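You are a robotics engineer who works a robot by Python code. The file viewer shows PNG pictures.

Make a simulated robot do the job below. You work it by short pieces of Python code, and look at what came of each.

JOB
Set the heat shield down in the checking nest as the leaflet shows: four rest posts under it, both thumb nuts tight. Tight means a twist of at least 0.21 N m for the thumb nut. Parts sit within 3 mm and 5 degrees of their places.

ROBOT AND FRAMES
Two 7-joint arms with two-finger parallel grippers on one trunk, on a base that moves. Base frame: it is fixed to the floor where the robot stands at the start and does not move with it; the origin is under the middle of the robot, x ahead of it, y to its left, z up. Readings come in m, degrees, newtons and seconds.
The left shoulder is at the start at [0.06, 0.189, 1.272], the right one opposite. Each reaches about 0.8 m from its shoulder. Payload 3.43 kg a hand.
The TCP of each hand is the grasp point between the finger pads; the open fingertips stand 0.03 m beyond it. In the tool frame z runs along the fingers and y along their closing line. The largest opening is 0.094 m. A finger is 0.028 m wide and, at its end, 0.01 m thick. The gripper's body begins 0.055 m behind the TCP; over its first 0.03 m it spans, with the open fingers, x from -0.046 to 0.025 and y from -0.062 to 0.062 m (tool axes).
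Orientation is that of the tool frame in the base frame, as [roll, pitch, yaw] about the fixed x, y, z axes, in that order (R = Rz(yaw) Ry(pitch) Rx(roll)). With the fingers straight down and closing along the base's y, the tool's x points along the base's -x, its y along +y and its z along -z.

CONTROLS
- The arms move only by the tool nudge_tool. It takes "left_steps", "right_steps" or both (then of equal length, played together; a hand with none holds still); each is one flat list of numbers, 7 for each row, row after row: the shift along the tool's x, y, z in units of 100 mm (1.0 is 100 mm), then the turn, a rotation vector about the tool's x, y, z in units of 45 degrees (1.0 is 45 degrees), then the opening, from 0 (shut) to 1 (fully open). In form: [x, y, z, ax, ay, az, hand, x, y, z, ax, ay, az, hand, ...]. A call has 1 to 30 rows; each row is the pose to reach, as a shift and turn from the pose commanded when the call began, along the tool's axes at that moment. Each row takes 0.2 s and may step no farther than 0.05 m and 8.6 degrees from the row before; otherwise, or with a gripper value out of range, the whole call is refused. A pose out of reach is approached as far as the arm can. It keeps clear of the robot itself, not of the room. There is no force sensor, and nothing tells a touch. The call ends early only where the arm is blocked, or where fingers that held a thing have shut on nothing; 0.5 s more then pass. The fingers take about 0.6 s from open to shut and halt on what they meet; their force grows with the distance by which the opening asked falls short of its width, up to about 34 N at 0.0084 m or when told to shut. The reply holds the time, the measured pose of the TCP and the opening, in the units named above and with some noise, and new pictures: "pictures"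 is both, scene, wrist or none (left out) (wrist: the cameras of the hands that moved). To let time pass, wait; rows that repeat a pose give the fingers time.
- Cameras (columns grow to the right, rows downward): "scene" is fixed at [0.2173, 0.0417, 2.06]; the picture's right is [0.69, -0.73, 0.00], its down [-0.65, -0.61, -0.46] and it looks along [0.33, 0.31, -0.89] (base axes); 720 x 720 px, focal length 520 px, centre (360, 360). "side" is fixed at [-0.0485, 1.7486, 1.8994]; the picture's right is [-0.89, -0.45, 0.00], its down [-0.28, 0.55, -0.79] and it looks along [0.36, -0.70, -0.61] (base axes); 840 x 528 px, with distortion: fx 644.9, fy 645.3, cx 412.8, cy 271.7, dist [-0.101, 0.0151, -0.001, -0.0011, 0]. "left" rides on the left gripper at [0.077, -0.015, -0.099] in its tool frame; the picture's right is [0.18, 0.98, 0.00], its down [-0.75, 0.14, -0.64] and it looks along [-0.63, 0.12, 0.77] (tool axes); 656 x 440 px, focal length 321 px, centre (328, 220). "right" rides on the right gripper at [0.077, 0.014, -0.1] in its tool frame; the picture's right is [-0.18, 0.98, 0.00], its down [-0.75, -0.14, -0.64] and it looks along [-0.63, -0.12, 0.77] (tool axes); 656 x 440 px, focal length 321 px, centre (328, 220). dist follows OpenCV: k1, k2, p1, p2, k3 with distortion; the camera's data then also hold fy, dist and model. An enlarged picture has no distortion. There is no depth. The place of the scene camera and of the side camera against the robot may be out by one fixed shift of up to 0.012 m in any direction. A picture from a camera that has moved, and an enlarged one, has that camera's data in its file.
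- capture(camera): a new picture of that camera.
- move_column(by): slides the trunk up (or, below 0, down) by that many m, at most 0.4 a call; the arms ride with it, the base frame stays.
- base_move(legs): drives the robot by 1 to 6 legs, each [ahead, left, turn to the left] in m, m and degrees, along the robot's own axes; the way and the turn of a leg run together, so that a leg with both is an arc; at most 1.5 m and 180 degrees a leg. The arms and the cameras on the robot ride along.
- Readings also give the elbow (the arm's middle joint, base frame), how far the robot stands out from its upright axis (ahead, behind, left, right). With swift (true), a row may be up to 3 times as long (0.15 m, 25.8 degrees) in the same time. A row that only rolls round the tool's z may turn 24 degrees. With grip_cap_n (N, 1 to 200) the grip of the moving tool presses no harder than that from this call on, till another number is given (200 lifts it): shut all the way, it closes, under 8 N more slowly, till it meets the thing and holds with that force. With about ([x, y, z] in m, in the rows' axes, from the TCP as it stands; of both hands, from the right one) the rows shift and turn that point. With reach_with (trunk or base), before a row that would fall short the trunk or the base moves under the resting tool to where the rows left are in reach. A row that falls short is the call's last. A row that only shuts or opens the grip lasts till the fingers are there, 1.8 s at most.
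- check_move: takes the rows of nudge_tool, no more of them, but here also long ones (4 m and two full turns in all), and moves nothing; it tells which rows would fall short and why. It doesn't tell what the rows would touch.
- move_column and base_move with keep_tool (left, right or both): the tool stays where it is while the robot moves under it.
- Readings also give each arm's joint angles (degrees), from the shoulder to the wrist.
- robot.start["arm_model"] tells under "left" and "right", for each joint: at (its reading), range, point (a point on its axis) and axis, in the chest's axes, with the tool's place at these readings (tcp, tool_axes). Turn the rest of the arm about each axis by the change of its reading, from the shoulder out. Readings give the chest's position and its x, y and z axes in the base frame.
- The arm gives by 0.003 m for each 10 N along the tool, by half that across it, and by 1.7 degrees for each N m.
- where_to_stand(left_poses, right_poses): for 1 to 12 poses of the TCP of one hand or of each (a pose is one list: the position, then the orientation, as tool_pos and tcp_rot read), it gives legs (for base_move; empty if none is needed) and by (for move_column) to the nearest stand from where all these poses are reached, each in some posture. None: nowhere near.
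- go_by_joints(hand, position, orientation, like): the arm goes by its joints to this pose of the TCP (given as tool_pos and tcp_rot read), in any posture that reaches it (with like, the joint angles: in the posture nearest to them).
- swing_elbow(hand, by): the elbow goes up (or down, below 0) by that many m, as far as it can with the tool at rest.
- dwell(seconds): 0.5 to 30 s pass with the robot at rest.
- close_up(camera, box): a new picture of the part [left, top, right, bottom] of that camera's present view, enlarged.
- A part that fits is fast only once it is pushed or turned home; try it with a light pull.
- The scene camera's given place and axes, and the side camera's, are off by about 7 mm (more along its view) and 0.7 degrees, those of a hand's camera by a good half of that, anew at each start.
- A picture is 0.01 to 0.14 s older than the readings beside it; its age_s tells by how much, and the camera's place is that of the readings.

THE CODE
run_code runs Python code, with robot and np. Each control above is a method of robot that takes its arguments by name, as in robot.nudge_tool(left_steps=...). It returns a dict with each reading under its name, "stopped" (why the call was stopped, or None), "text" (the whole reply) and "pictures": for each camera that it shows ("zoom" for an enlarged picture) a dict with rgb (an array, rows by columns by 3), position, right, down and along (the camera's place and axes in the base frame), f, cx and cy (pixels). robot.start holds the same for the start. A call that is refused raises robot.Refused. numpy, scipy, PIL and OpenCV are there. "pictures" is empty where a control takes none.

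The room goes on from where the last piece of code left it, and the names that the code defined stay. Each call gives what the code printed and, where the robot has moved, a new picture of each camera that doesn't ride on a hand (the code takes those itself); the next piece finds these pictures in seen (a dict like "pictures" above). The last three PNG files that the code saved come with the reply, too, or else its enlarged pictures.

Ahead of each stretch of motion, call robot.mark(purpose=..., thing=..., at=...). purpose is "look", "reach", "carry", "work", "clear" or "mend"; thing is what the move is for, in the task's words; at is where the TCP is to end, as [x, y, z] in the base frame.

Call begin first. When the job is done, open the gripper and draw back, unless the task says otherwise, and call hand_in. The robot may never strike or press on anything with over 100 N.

Request:
begin()

```text
The code runs in /workdir/runs/start0.
clock: 0.0
left_tool_pos: [0.2946, 0.3757, 1.1609]
left_tcp_rot: [-180.0, -0.2, 179.9]
left_width: 0.0939
left_joint angles: [38.7, -3.2, 32.2, 111.1, 0.0, 39.9, -38.7]
left_elbow: [0.1382, 0.2498, 1.5558]
right_tool_pos: [0.3481, 0.041, 1.1865]
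right_tcp_rot: [-179.9, 0.0, -180.0]
right_width: 0.0939
right_joint angles: [-38.4, 15.2, 11.7, 106.0, 0.0, 47.1, 38.4]
right_elbow: [0.1741, -0.0997, 1.5505]
trunk travel left (down, up): [-0.844, 0.146]
robot x, y, heading: [0.0031, 0.0032, 0.0]
stands out: [0.402, 0.23, 0.439, 0.28]
chest position: [0.0007, 0.0006, 1.2725]
chest axes: [[1.0, 0.0, -0.0008], [0.0, 1.0, -0.0011], [0.0008, 0.0011, 1.0]]
at 0 s; pictures: scene, side
```

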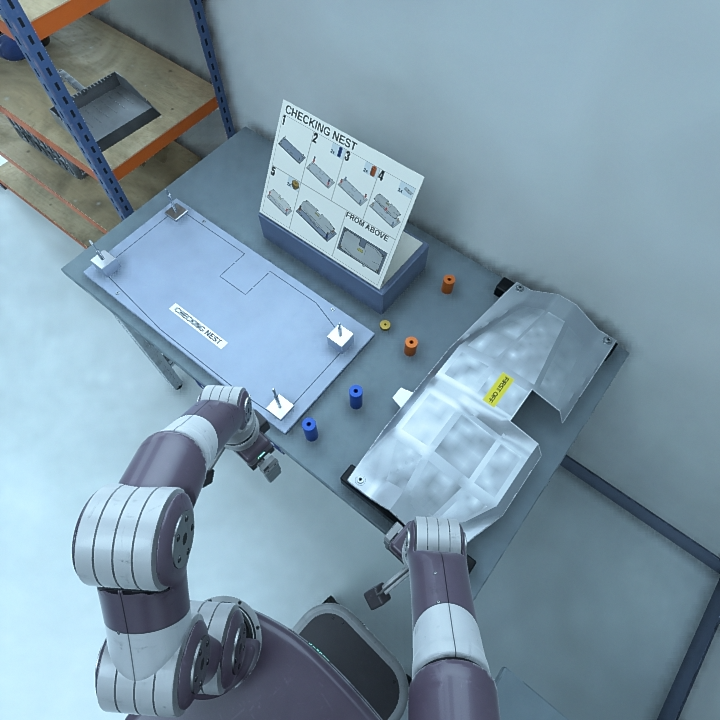

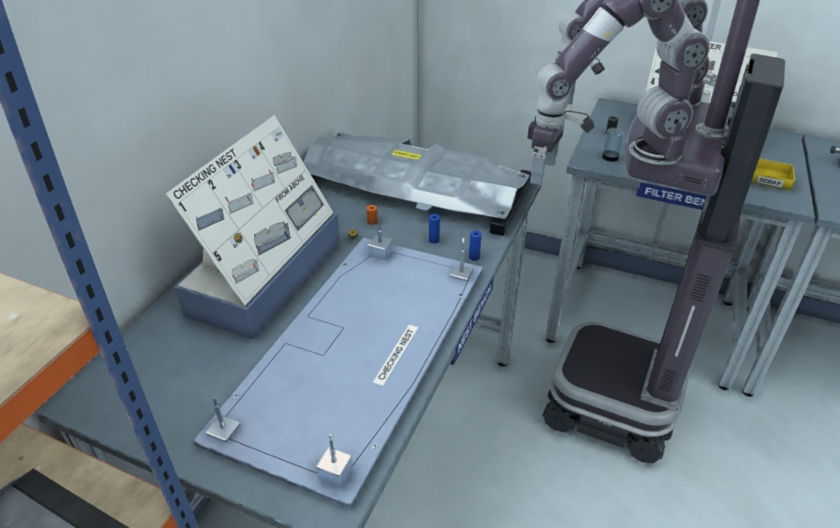

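```python
from PIL import Image
def save(p,name,scale=1):
    im=Image.fromarray(p['rgb'] if isinstance(p,dict) else p)
    if scale!=1: im=im.resize((int(im.width*scale),int(im.height*scale)),Image.LANCZOS)
    im.save(name)
print(robot.start.keys())
r=robot.close_up(camera='scene',box=[250,90,440,300])
z=r['pictures']['zoom']
print({k:(v if k!='rgb' else v.shape) for k,v in z.items()})
save(z,'a.png')
r=robot.close_up(camera='side',box=[160,105,350,315])
save(r['pictures']['zoom'],'b.png')
print(r['text'])
for c in ['scene','side']:
    print({k:(v if k!='rgb' else v.shape) for k,v in robot.start['pictures'][c].items()})
print(robot.start['arm_model'])
```

```text
dict_keys(['stopped', 'text', 'clock', 'left_tool_pos', 'left_tcp_rot', 'left_width', 'left_joint angles', 'left_elbow', 'right_tool_pos', 'right_tcp_rot', 'right_width', 'right_joint angles', 'right_elbow', 'trunk travel left (down, up)', 'robot x, y, heading', 'stands out', 'chest position', 'chest axes', 'pictures', 'arm_model'])
{'position': array([0.2173, 0.0417, 2.06  ]), 'right': array([ 0.6879, -0.7258,  0.    ]), 'down': array([-0.6462, -0.6124, -0.4554]), 'along': array([ 0.3305,  0.3132, -0.8903]), 'f': 1781.4, 'cx': 411.4, 'cy': 925.7, 'age_s': 0.042, 'rgb': (720, 720, 3)}
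2.46 times; it has an f, cx and cy of its own
{'position': array([0.2173, 0.0417, 2.06  ]), 'right': array([ 0.6879, -0.7258,  0.    ]), 'down': array([-0.6462, -0.6124, -0.4554]), 'along': array([ 0.3305,  0.3132, -0.8903]), 'f': 519.6, 'cx': 360.0, 'cy': 360.0, 'age_s': 0.042, 'rgb': (720, 720, 3)}
{'position': array([-0.0485,  1.7486,  1.8994]), 'right': array([-0.8913, -0.4534,  0.    ]), 'down': array([-0.2787,  0.5479, -0.7887]), 'along': array([ 0.3576, -0.703 , -0.6148]), 'f': 644.9, 'cx': 412.8, 'cy': 271.7, 'fy': 645.3, 'dist': array([-0.101 ,  0.0151, -0.001 , -0.0011,  0.    ]), 'model': 'radial', 'age_s': 0.029, 'rgb': (528, 840, 3)}
{'left': {'at': [38.67, -3.17, 32.16, 111.08, 0.0, 39.94, -38.68], 'range': [[-129.0, 129.0], [-18.0, 155.0], [-26.0, 95.0], [2.0, 147.0], [-164.0, 164.0], [-115.0, 55.0], [-172.0, 172.0]], 'point': [[0.059, 0.1876, -0.0993], [0.0589, 0.1875, 0.0007], [0.0519, 0.1818, 0.1592], [0.1356, 0.2487, 0.2814], [0.1998, 0.3001, 0.2373], [0.292, 0.374, 0.0965], [0.2921, 0.3741, 0.0265]], 'axis': [[-0.0008, -0.0011, 1.0], [-0.6249, 0.7807, 0.0003], [-0.6249, 0.7807, 0.0003], [-0.6249, 0.7807, 0.0003], [-0.5017, -0.4019, 0.766], [-0.6249, 0.7807, 0.0003], [-0.0007, -0.001, 1.0]], 'slides': [False, False, False, False, False, False, False], 'tcp': [0.2922, 0.3742, -0.1085], 'tool_axes': [[-1.0, 0.0, -0.0007], [0.0, 1.0, 0.001], [0.0007, 0.001, -1.0]]}, 'right': {'at': [-38.39, 15.17, 11.73, 105.99, 0.0, 47.1, 38.39], 'range': [[-129.0, 129.0], [-18.0, 155.0], [-26.0, 95.0], [2.0, 147.0], [-164.0, 164.0], [-115.0, 55.0], [-172.0, 172.0]], 'point': [[0.059, -0.1901, -0.0997], [0.0589, -0.1902, 0.0003], [0.0914, -0.1645, 0.1535], [0.1718, -0.1008, 0.2795], [0.24, -0.0468, 0.2462], [0.3457, 0.037, 0.1211], [0.3458, 0.0371, 0.0511]], 'axis': [[0.0008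, 0.0011, -1.0], [-0.6211, 0.7838, 0.0003], [-0.6211, 0.7838, 0.0003], [-0.6211, 0.7838, 0.0003], [0.5747, 0.4557, -0.6797], [-0.6211, 0.7837, 0.0003], [0.0009, 0.001, -1.0]], 'slides': [False, False, False, False, False, False, False], 'tcp': [0.3459, 0.0373, -0.0839], 'tool_axes': [[-1.0, -0.0001, -0.0009], [-0.0001, 1.0, 0.001], [0.0009, 0.001, -1.0]]}}
at 0 s; pictures: a.png, b.png
```

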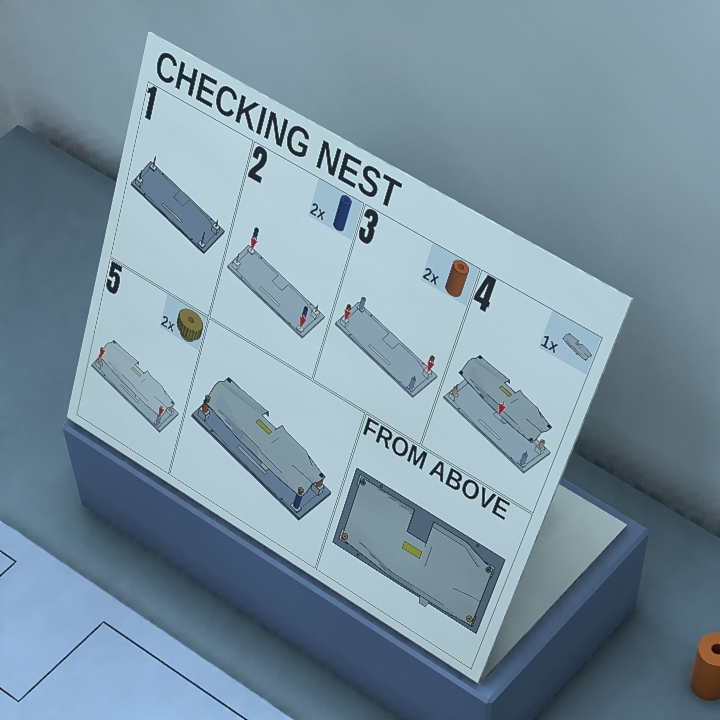

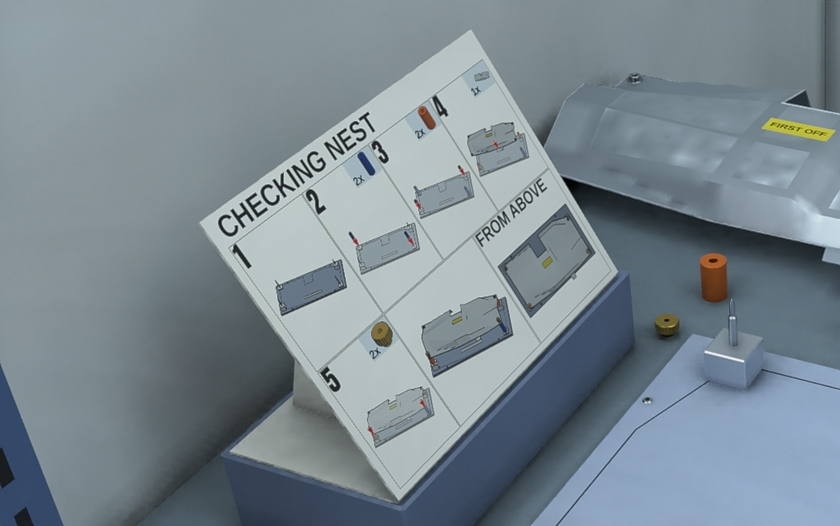

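```python
def zoom(cam,box,name):
    r=robot.close_up(camera=cam,box=box)
    z=r['pictures']['zoom']
    if name: save(z,name)
    return z
zoom('scene',[300,130,390,220],'a.png')
zoom('scene',[260,170,345,255],'b.png')
zoom('scene',[330,190,420,280],'c.png')
```

```text
at 0 s; pictures: a.png, b.png, c.png
```

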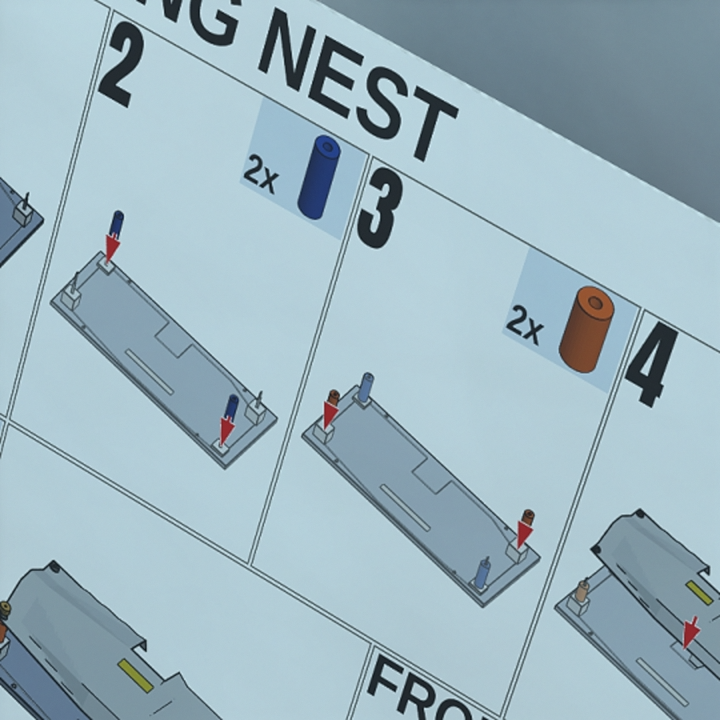

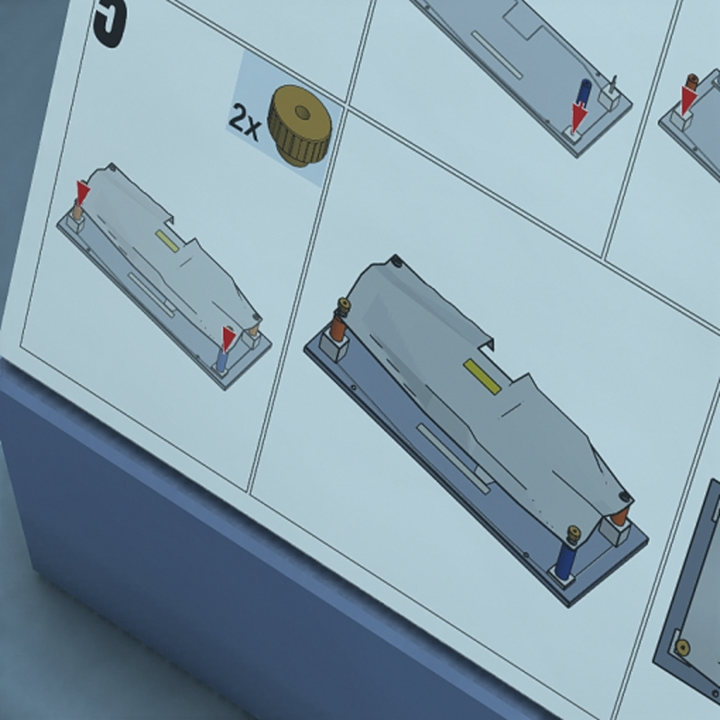

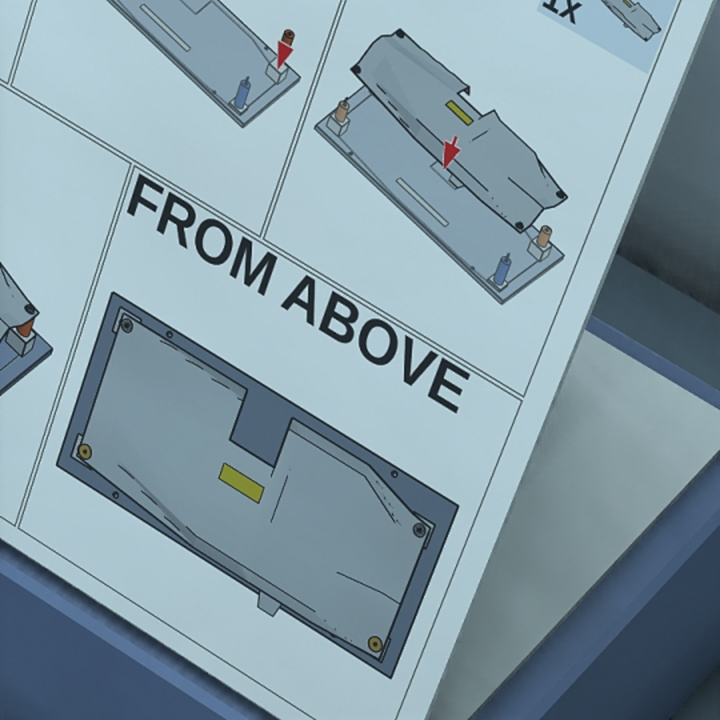

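```python
za=zoom('scene',[240,260,480,500],'a.png')
zb=zoom('scene',[330,260,640,570],'b.png')
zc=zoom('side',[290,110,550,290],'c.png')
```

```text
at 0 s; pictures: a.png, b.png, c.png
```

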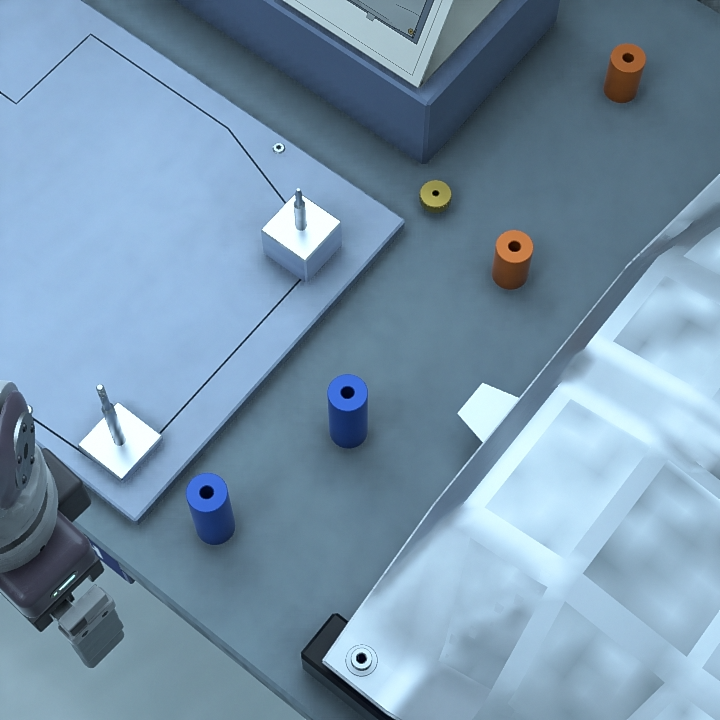

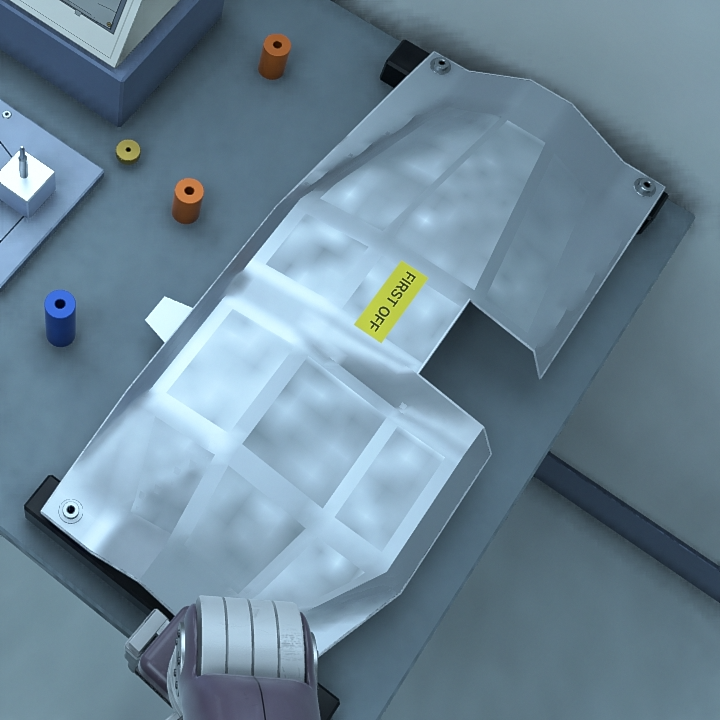

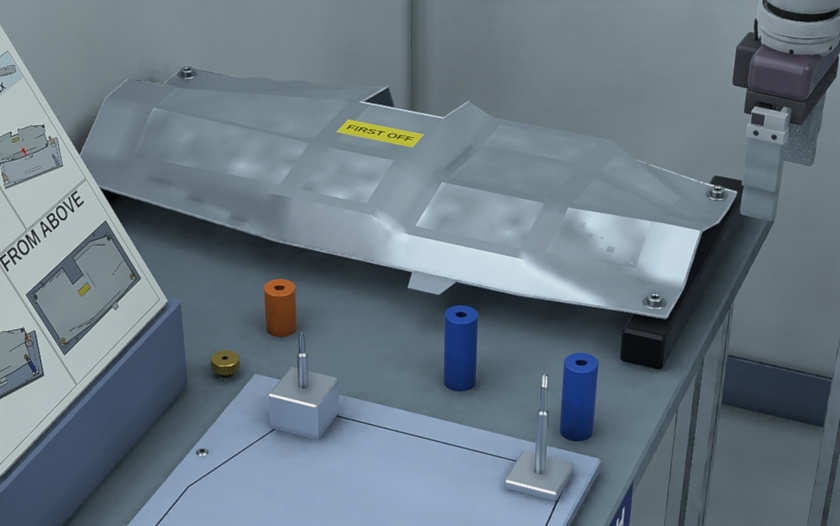

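```python
pl=robot.capture(camera='left')['pictures']['left']
pr=robot.capture(camera='right')['pictures']['right']
save(pl,'a.png',1.5);save(pr,'b.png',1.5)
zc=zoom('scene',[50,110,330,390],'c.png')
print({k:(v if k!='rgb' else v.shape) for k,v in pl.items()})
print({k:(v if k!='rgb' else v.shape) for k,v in pr.items()})
```

```text
{'position': array([0.2169, 0.3626, 1.2604]), 'right': array([-0.1832,  0.9831, -0.001 ]), 'down': array([0.7546, 0.1412, 0.6408]), 'along': array([ 0.6301,  0.1166, -0.7677]), 'f': 320.9, 'cx': 328.0, 'cy': 220.0, 'age_s': 0.019, 'rgb': (440, 656, 3)}
{'position': array([0.2719, 0.0541, 1.2869]), 'right': array([ 0.1834,  0.983 , -0.0016]), 'down': array([ 0.7542, -0.1397,  0.6415]), 'along': array([ 0.6304, -0.1188, -0.7671]), 'f': 320.9, 'cx': 328.0, 'cy': 220.0, 'age_s': 0.048, 'rgb': (440, 656, 3)}
at 0 s; pictures: a.png, b.png, c.png
```

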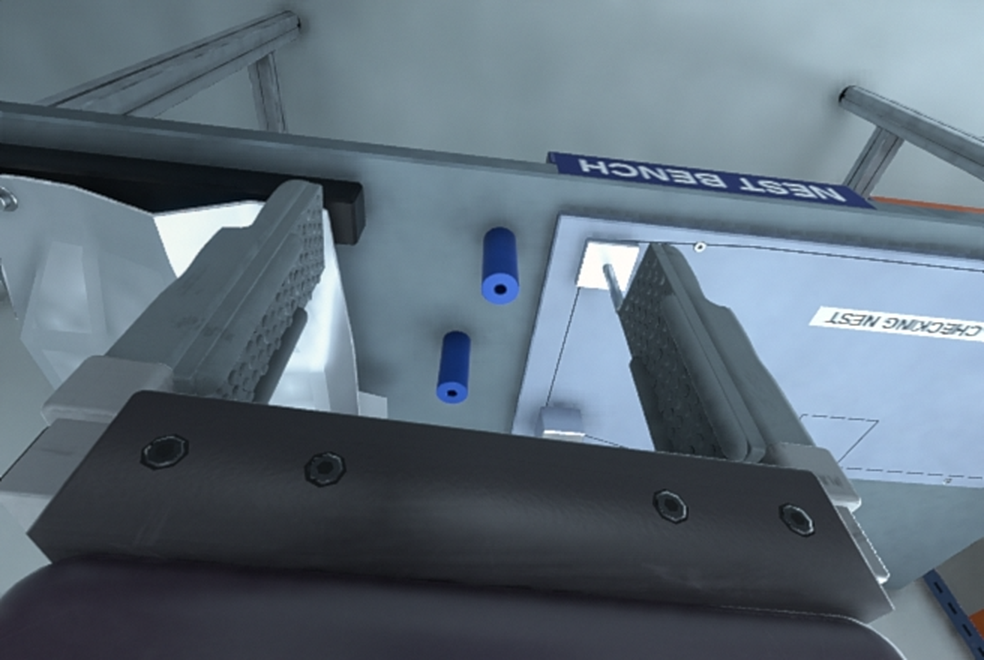

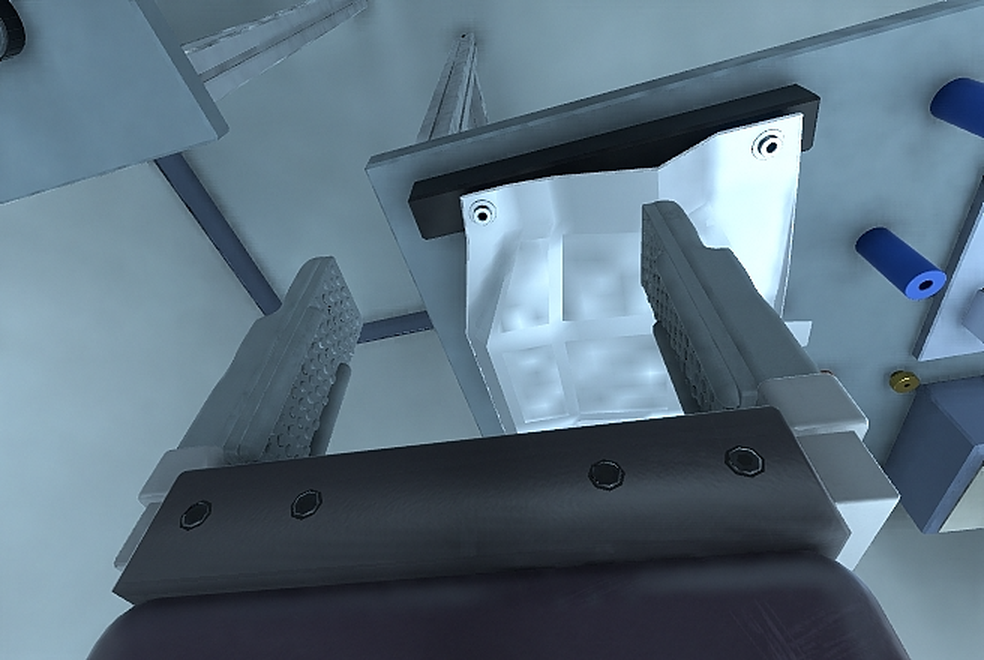

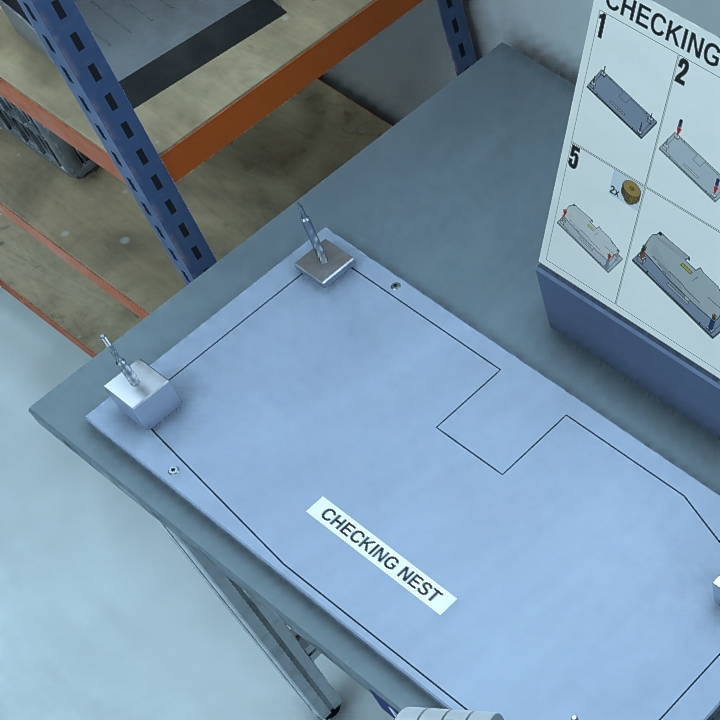

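```python
zoom('scene',[370,190,540,360],'a.png')
zoom('side',[20,200,340,520],'b.png')
zoom('side',[540,60,840,260],'c.png')
```

```text
at 0 s; pictures: a.png, b.png, c.png
```

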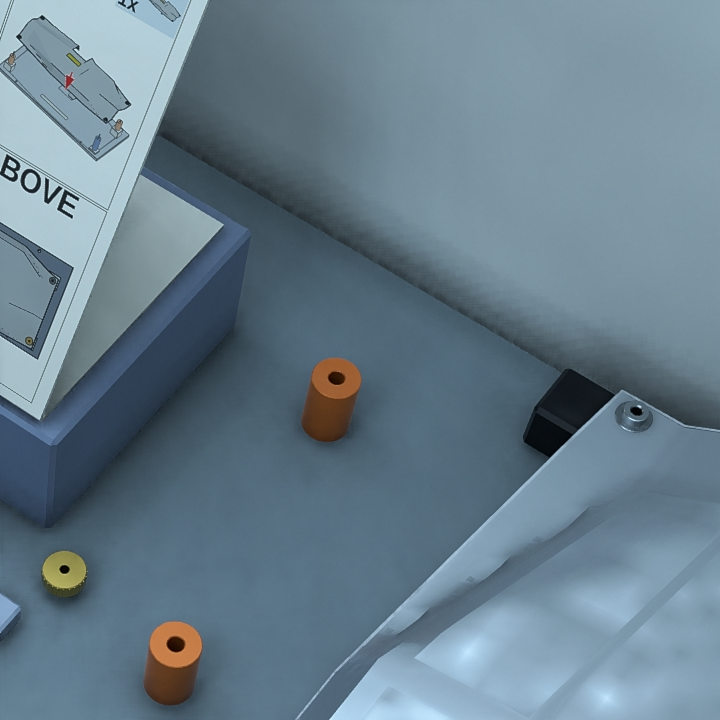

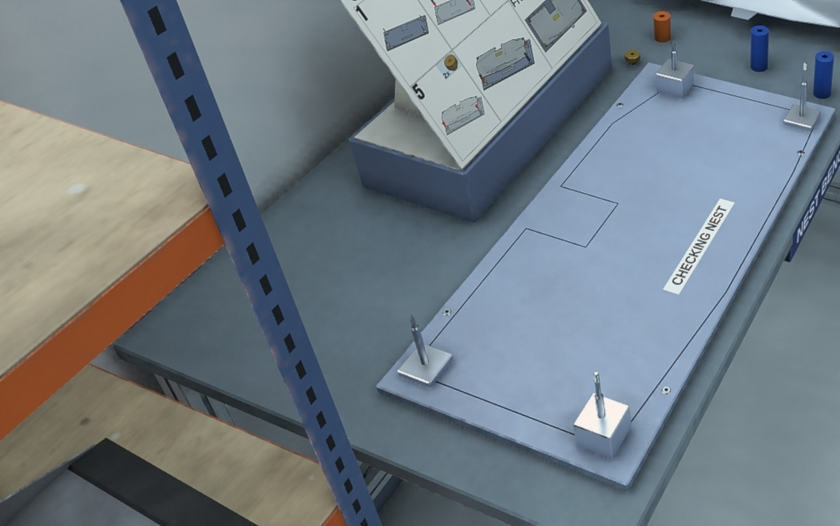

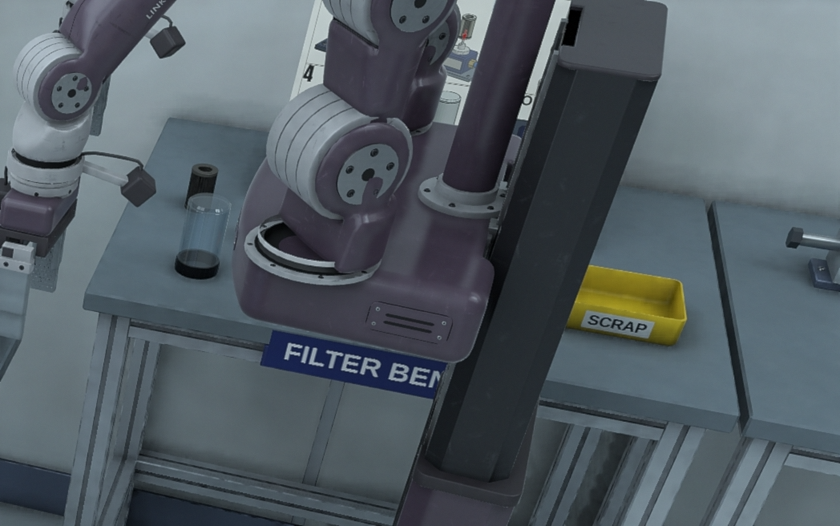

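```python
import cv2
from scipy.spatial.transform import Rotation as Rot
np.set_printoptions(precision=4,suppress=True)
def ray(p,u,v):
    if 'dist' in p and p['dist'] is not None:
        K=np.array([[p['f'],0,p['cx']],[0,p.get('fy',p['f']),p['cy']],[0,0,1]])
        x,y=cv2.undistortPoints(np.array([[[u,v]]],float),K,np.array(p['dist']))[0,0]
    else:
        x=(u-p['cx'])/p['f'];y=(v-p['cy'])/p['f']
    d=p['along']+x*p['right']+y*p['down']
    return np.array(p['position'],float),d/np.linalg.norm(d)
def proj(p,X):
    d=np.array(X,float)-p['position']
    z=d@p['along'];x=d@p['right']/z;y=d@p['down']/z
    if 'dist' in p and p['dist'] is not None:
        k1,k2,p1,p2,k3=p['dist'];r2=x*x+y*y;s=1+k1*r2+k2*r2*r2+k3*r2**3
        x,y=x*s+2*p1*x*y+p2*(r2+2*x*x),y*s+p1*(r2+2*y*y)+2*p2*x*y
    return np.stack([p['cx']+p['f']*x,p['cy']+p.get('fy',p['f'])*y],-1)
def onz(p,u,v,z):
    o,d=ray(p,u,v);return o+d*(z-o[2])/d[2]
def tri(obs):
    A=np.zeros((3,3));b=np.zeros(3);rs=[ray(*o) for o in obs]
    for o,d in rs:
        M=np.eye(3)-np.outer(d,d);A+=M;b+=M@o
    X=np.linalg.solve(A,b)
    return X,np.array([np.linalg.norm(np.cross(X-o,d)) for o,d in rs])
zs=zoom('side',[290,110,550,290],None)
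print('blue1 top',tri([(za,207,492),(zs,581,362)]),tri([(za,207,492),(zs,581,362),(pl,500/1.5,289/1.5)]))
print('blue2 top',tri([(za,347.5,392),(zs,461,314)]),tri([(za,347.5,392),(zs,461,314),(pl,452/1.5,393/1.5),(pr,926/1.5,285/1.5)]))
print('or1 top',tri([(za,514.5,246),(zs,280,287)]))
print('nut top',tri([(za,435.5,193),(zs,225,358)]),tri([(za,435.5,193),(zs,225,358),(pr,907/1.5,382/1.5)]))
print('pin NR tip',tri([(za,99.5,387),(zs,545,376)]))
print('pin FR tip',tri([(za,298.5,189),(zs,302,332)]))
print('plate corner NR',tri([(za,136,517),(zs,600,459)]))
print('plate corner FR',tri([(za,404,220),(zs,256,375)]))
print('hole',tri([(za,361.5,658),(zs,654,297)]),tri([(za,361.5,658),(zs,654,297),(pr,771/1.5,147/1.5)]))
```

```text
blue1 top (array([0.4399, 0.4127, 0.9258]), array([0.0028, 0.0028])) (array([0.4411, 0.4121, 0.9273]), array([0.0042, 0.002 , 0.0032]))
blue2 top (array([0.5733, 0.3916, 0.9269]), array([0.0016, 0.0016])) (array([0.5763, 0.3895, 0.9293]), array([0.0053, 0.0032, 0.0012, 0.0068]))
or1 top (array([0.7757, 0.3899, 0.8993]), array([0.0004, 0.0004]))
nut top (array([0.7834, 0.4855, 0.869 ]), array([0.0002, 0.0002])) (array([0.7864, 0.4828, 0.8685]), array([0.0041, 0.0019, 0.0055]))
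pin NR tip (array([0.4331, 0.5163, 0.9766]), array([0.0034, 0.0034]))
pin FR tip (array([0.6652, 0.5348, 0.9636]), array([0.0013, 0.0013]))
plate corner NR (array([0.3978, 0.46  , 0.8608]), array([0.0023, 0.0023]))
plate corner FR (array([0.7465, 0.4894, 0.8629]), array([0.0002, 0.0002]))
hole (array([0.432 , 0.2422, 0.9018]), array([0.002, 0.002])) (array([0.4347, 0.2427, 0.9046]), array([0.0052, 0.0022, 0.0066]))
at 0 s; pictures: 016_zoom.png
```

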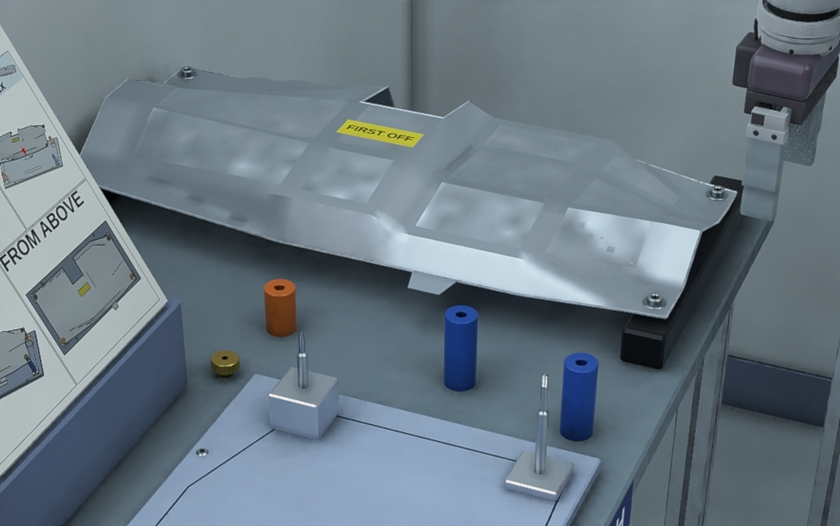

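```python
def ortho(p,z,x0,x1,y0,y1,res=0.0015,grid=0.1):
    xs=np.arange(x1,x0,-res);ys=np.arange(y1,y0,-res)
    X,Y=np.meshgrid(xs,ys,indexing='ij')
    P=np.stack([X,Y,np.full_like(X,z)],-1)
    uv=proj(p,P).astype(np.float32)
    im=cv2.remap(p['rgb'],uv[...,0]-0.5,uv[...,1]-0.5,cv2.INTER_CUBIC).copy()
    if grid:
        for x in np.arange(np.ceil(x0/grid)*grid,x1,grid):
            r=int(round((x1-x)/res));cv2.line(im,(0,r),(im.shape[1],r),(255,255,0),1);cv2.putText(im,'%.2f'%x,(2,r-2),0,0.4,(255,0,0),1)
        for y in np.arange(np.ceil(y0/grid)*grid,y1,grid):
            c=int(round((y1-y)/res));cv2.line(im,(c,0),(c,im.shape[0]),(255,255,0),1);cv2.putText(im,'%.2f'%y,(c+2,12),0,0.4,(255,0,0),1)
    return im
sc=zoom('scene',[50,50,650,650],None)
sd=zoom('side',[20,90,580,528],None)
save(ortho(sc,0.85,0.2,1.25,-0.2,1.5),'a.png')
save(ortho(sd,0.85,0.2,1.25,-0.2,1.5),'b.png')
```

```text
at 0 s; pictures: a.png, b.png
```

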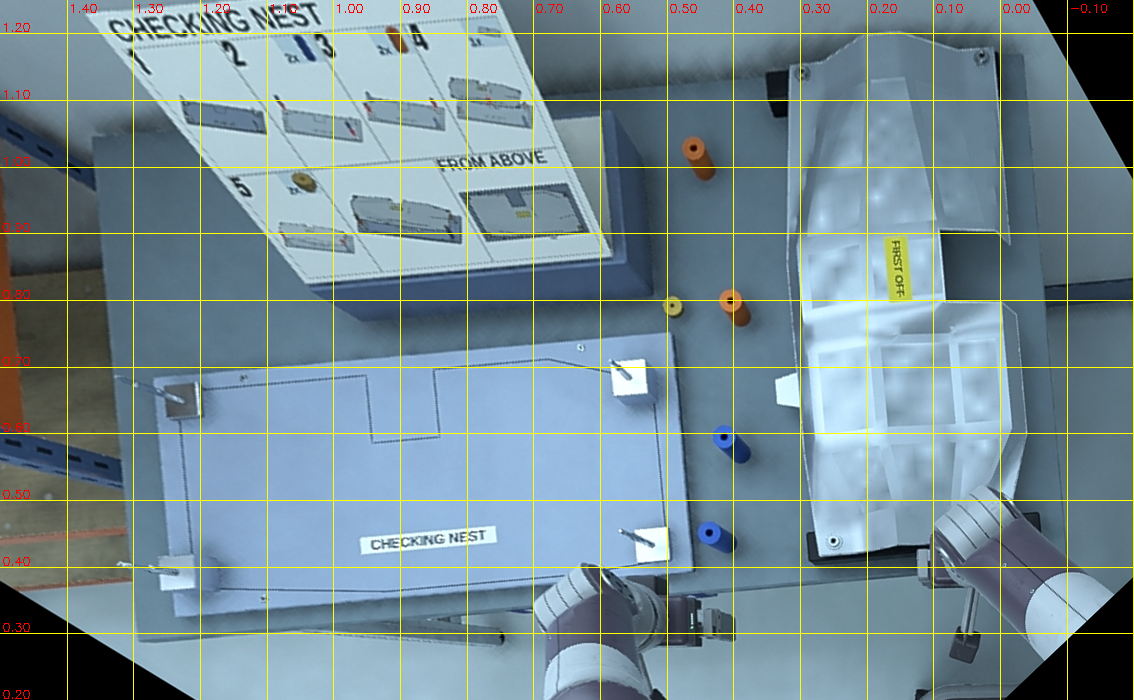

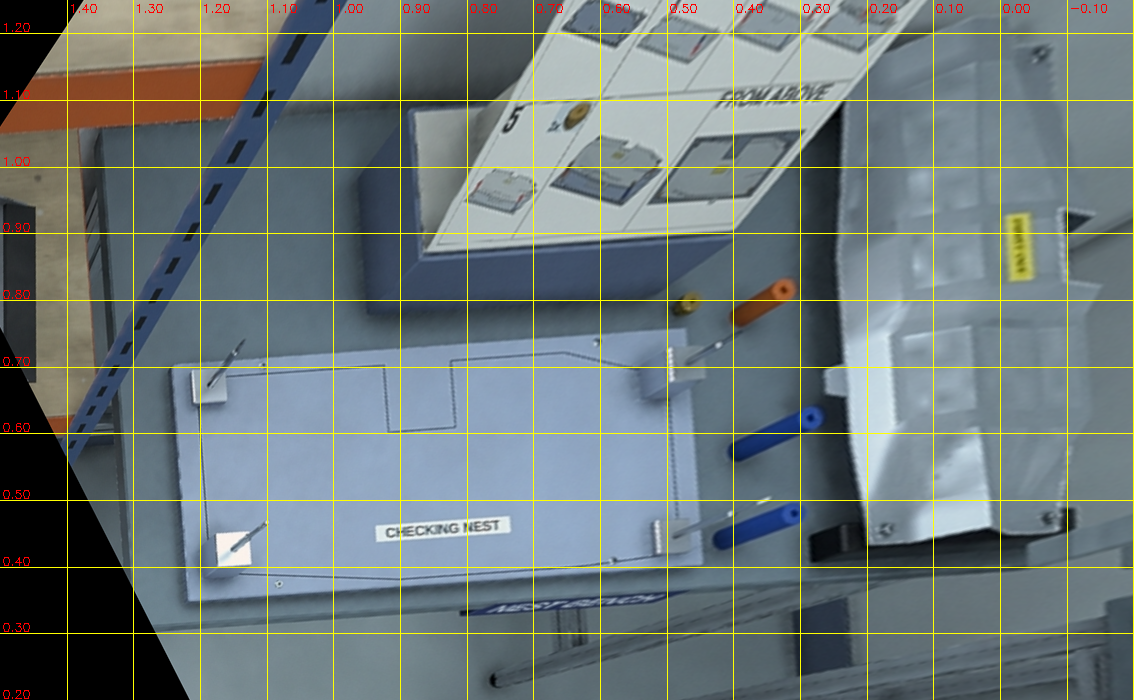

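```python
def gam(p,g=0.6):
    return (255*(p['rgb']/255.)**g).astype(np.uint8)
save(gam(zoom('side',[300,150,440,240],None)),'a.png')
save(gam(zoom('side',[410,150,550,260],None)),'b.png')
save(gam(zoom('scene',[0,0,260,260],None),0.8),'c.png')
```

```text
at 0 s; pictures: a.png, b.png, c.png
```

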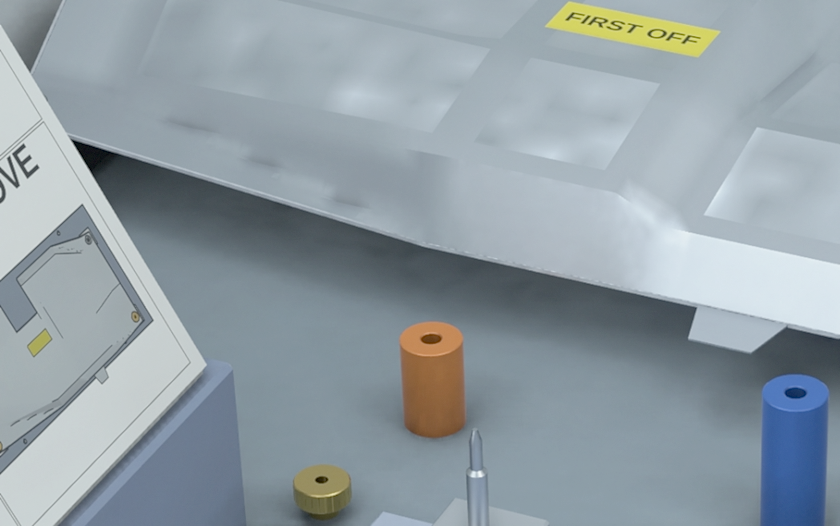

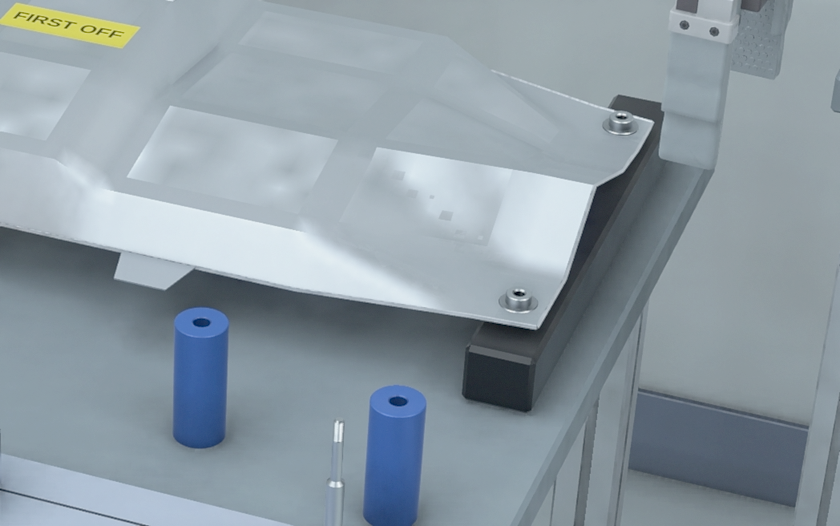

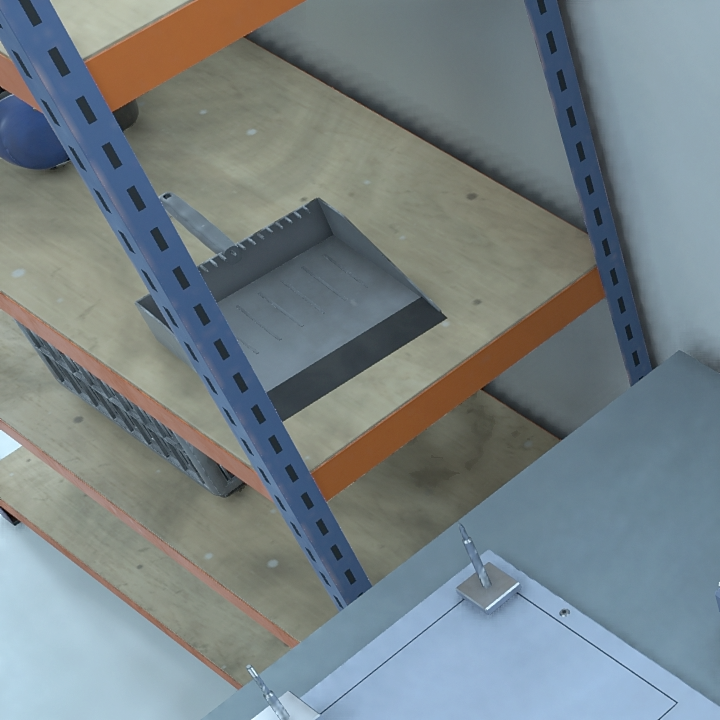

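```python
s1=zoom('scene',[460,270,630,440],'a.png')
s2=zoom('scene',[385,335,555,505],'b.png')
s3=zoom('scene',[335,395,515,575],'c.png')
```

```text
at 0 s; pictures: a.png, b.png, c.png
```

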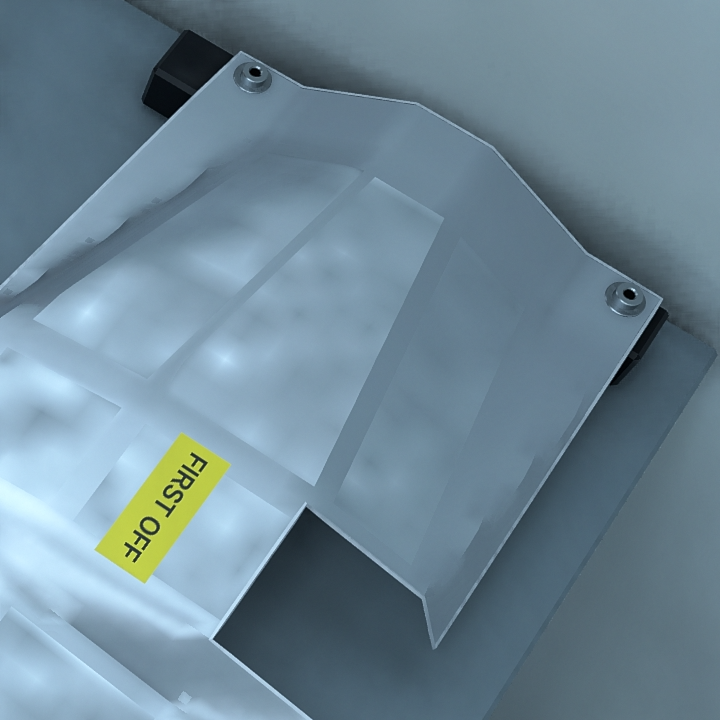

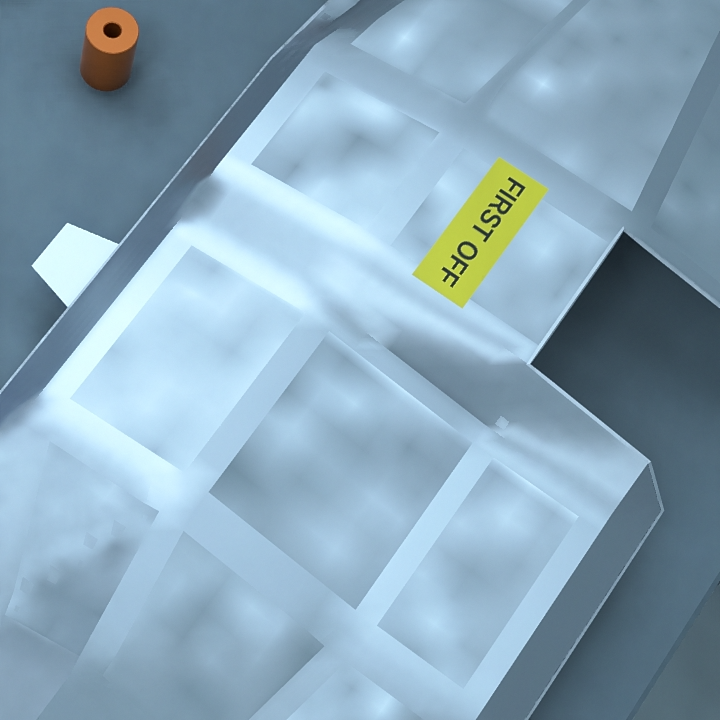

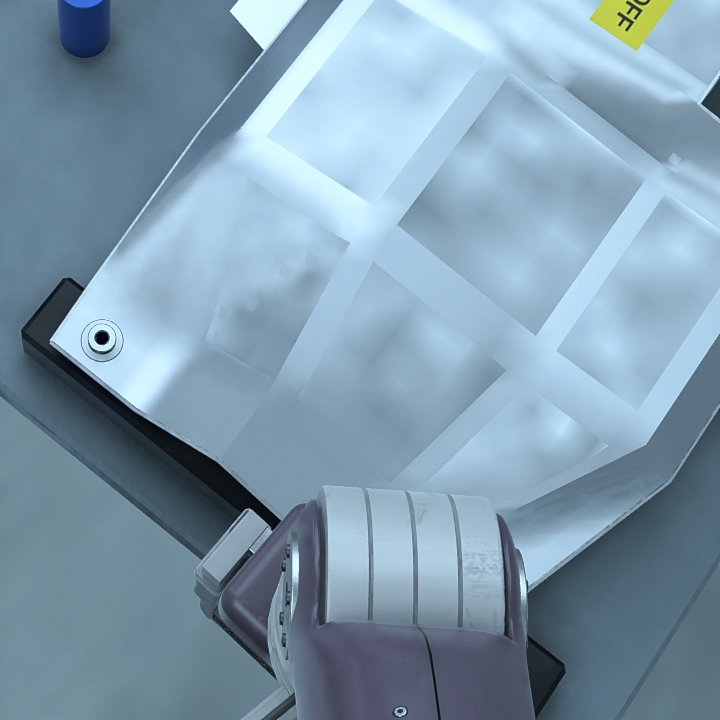

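```python
d1=zoom('side',[295,115,435,203],None);save(gam(d1,0.8),'a.png',1.4)
d2=zoom('side',[395,135,535,223],None);save(gam(d2,0.8),'b.png',1.4)
r1=zoom('right',[250,40,630,300],None);save(r1,'c.png',1.8)
```

```text
at 0 s; pictures: a.png, b.png, c.png
```

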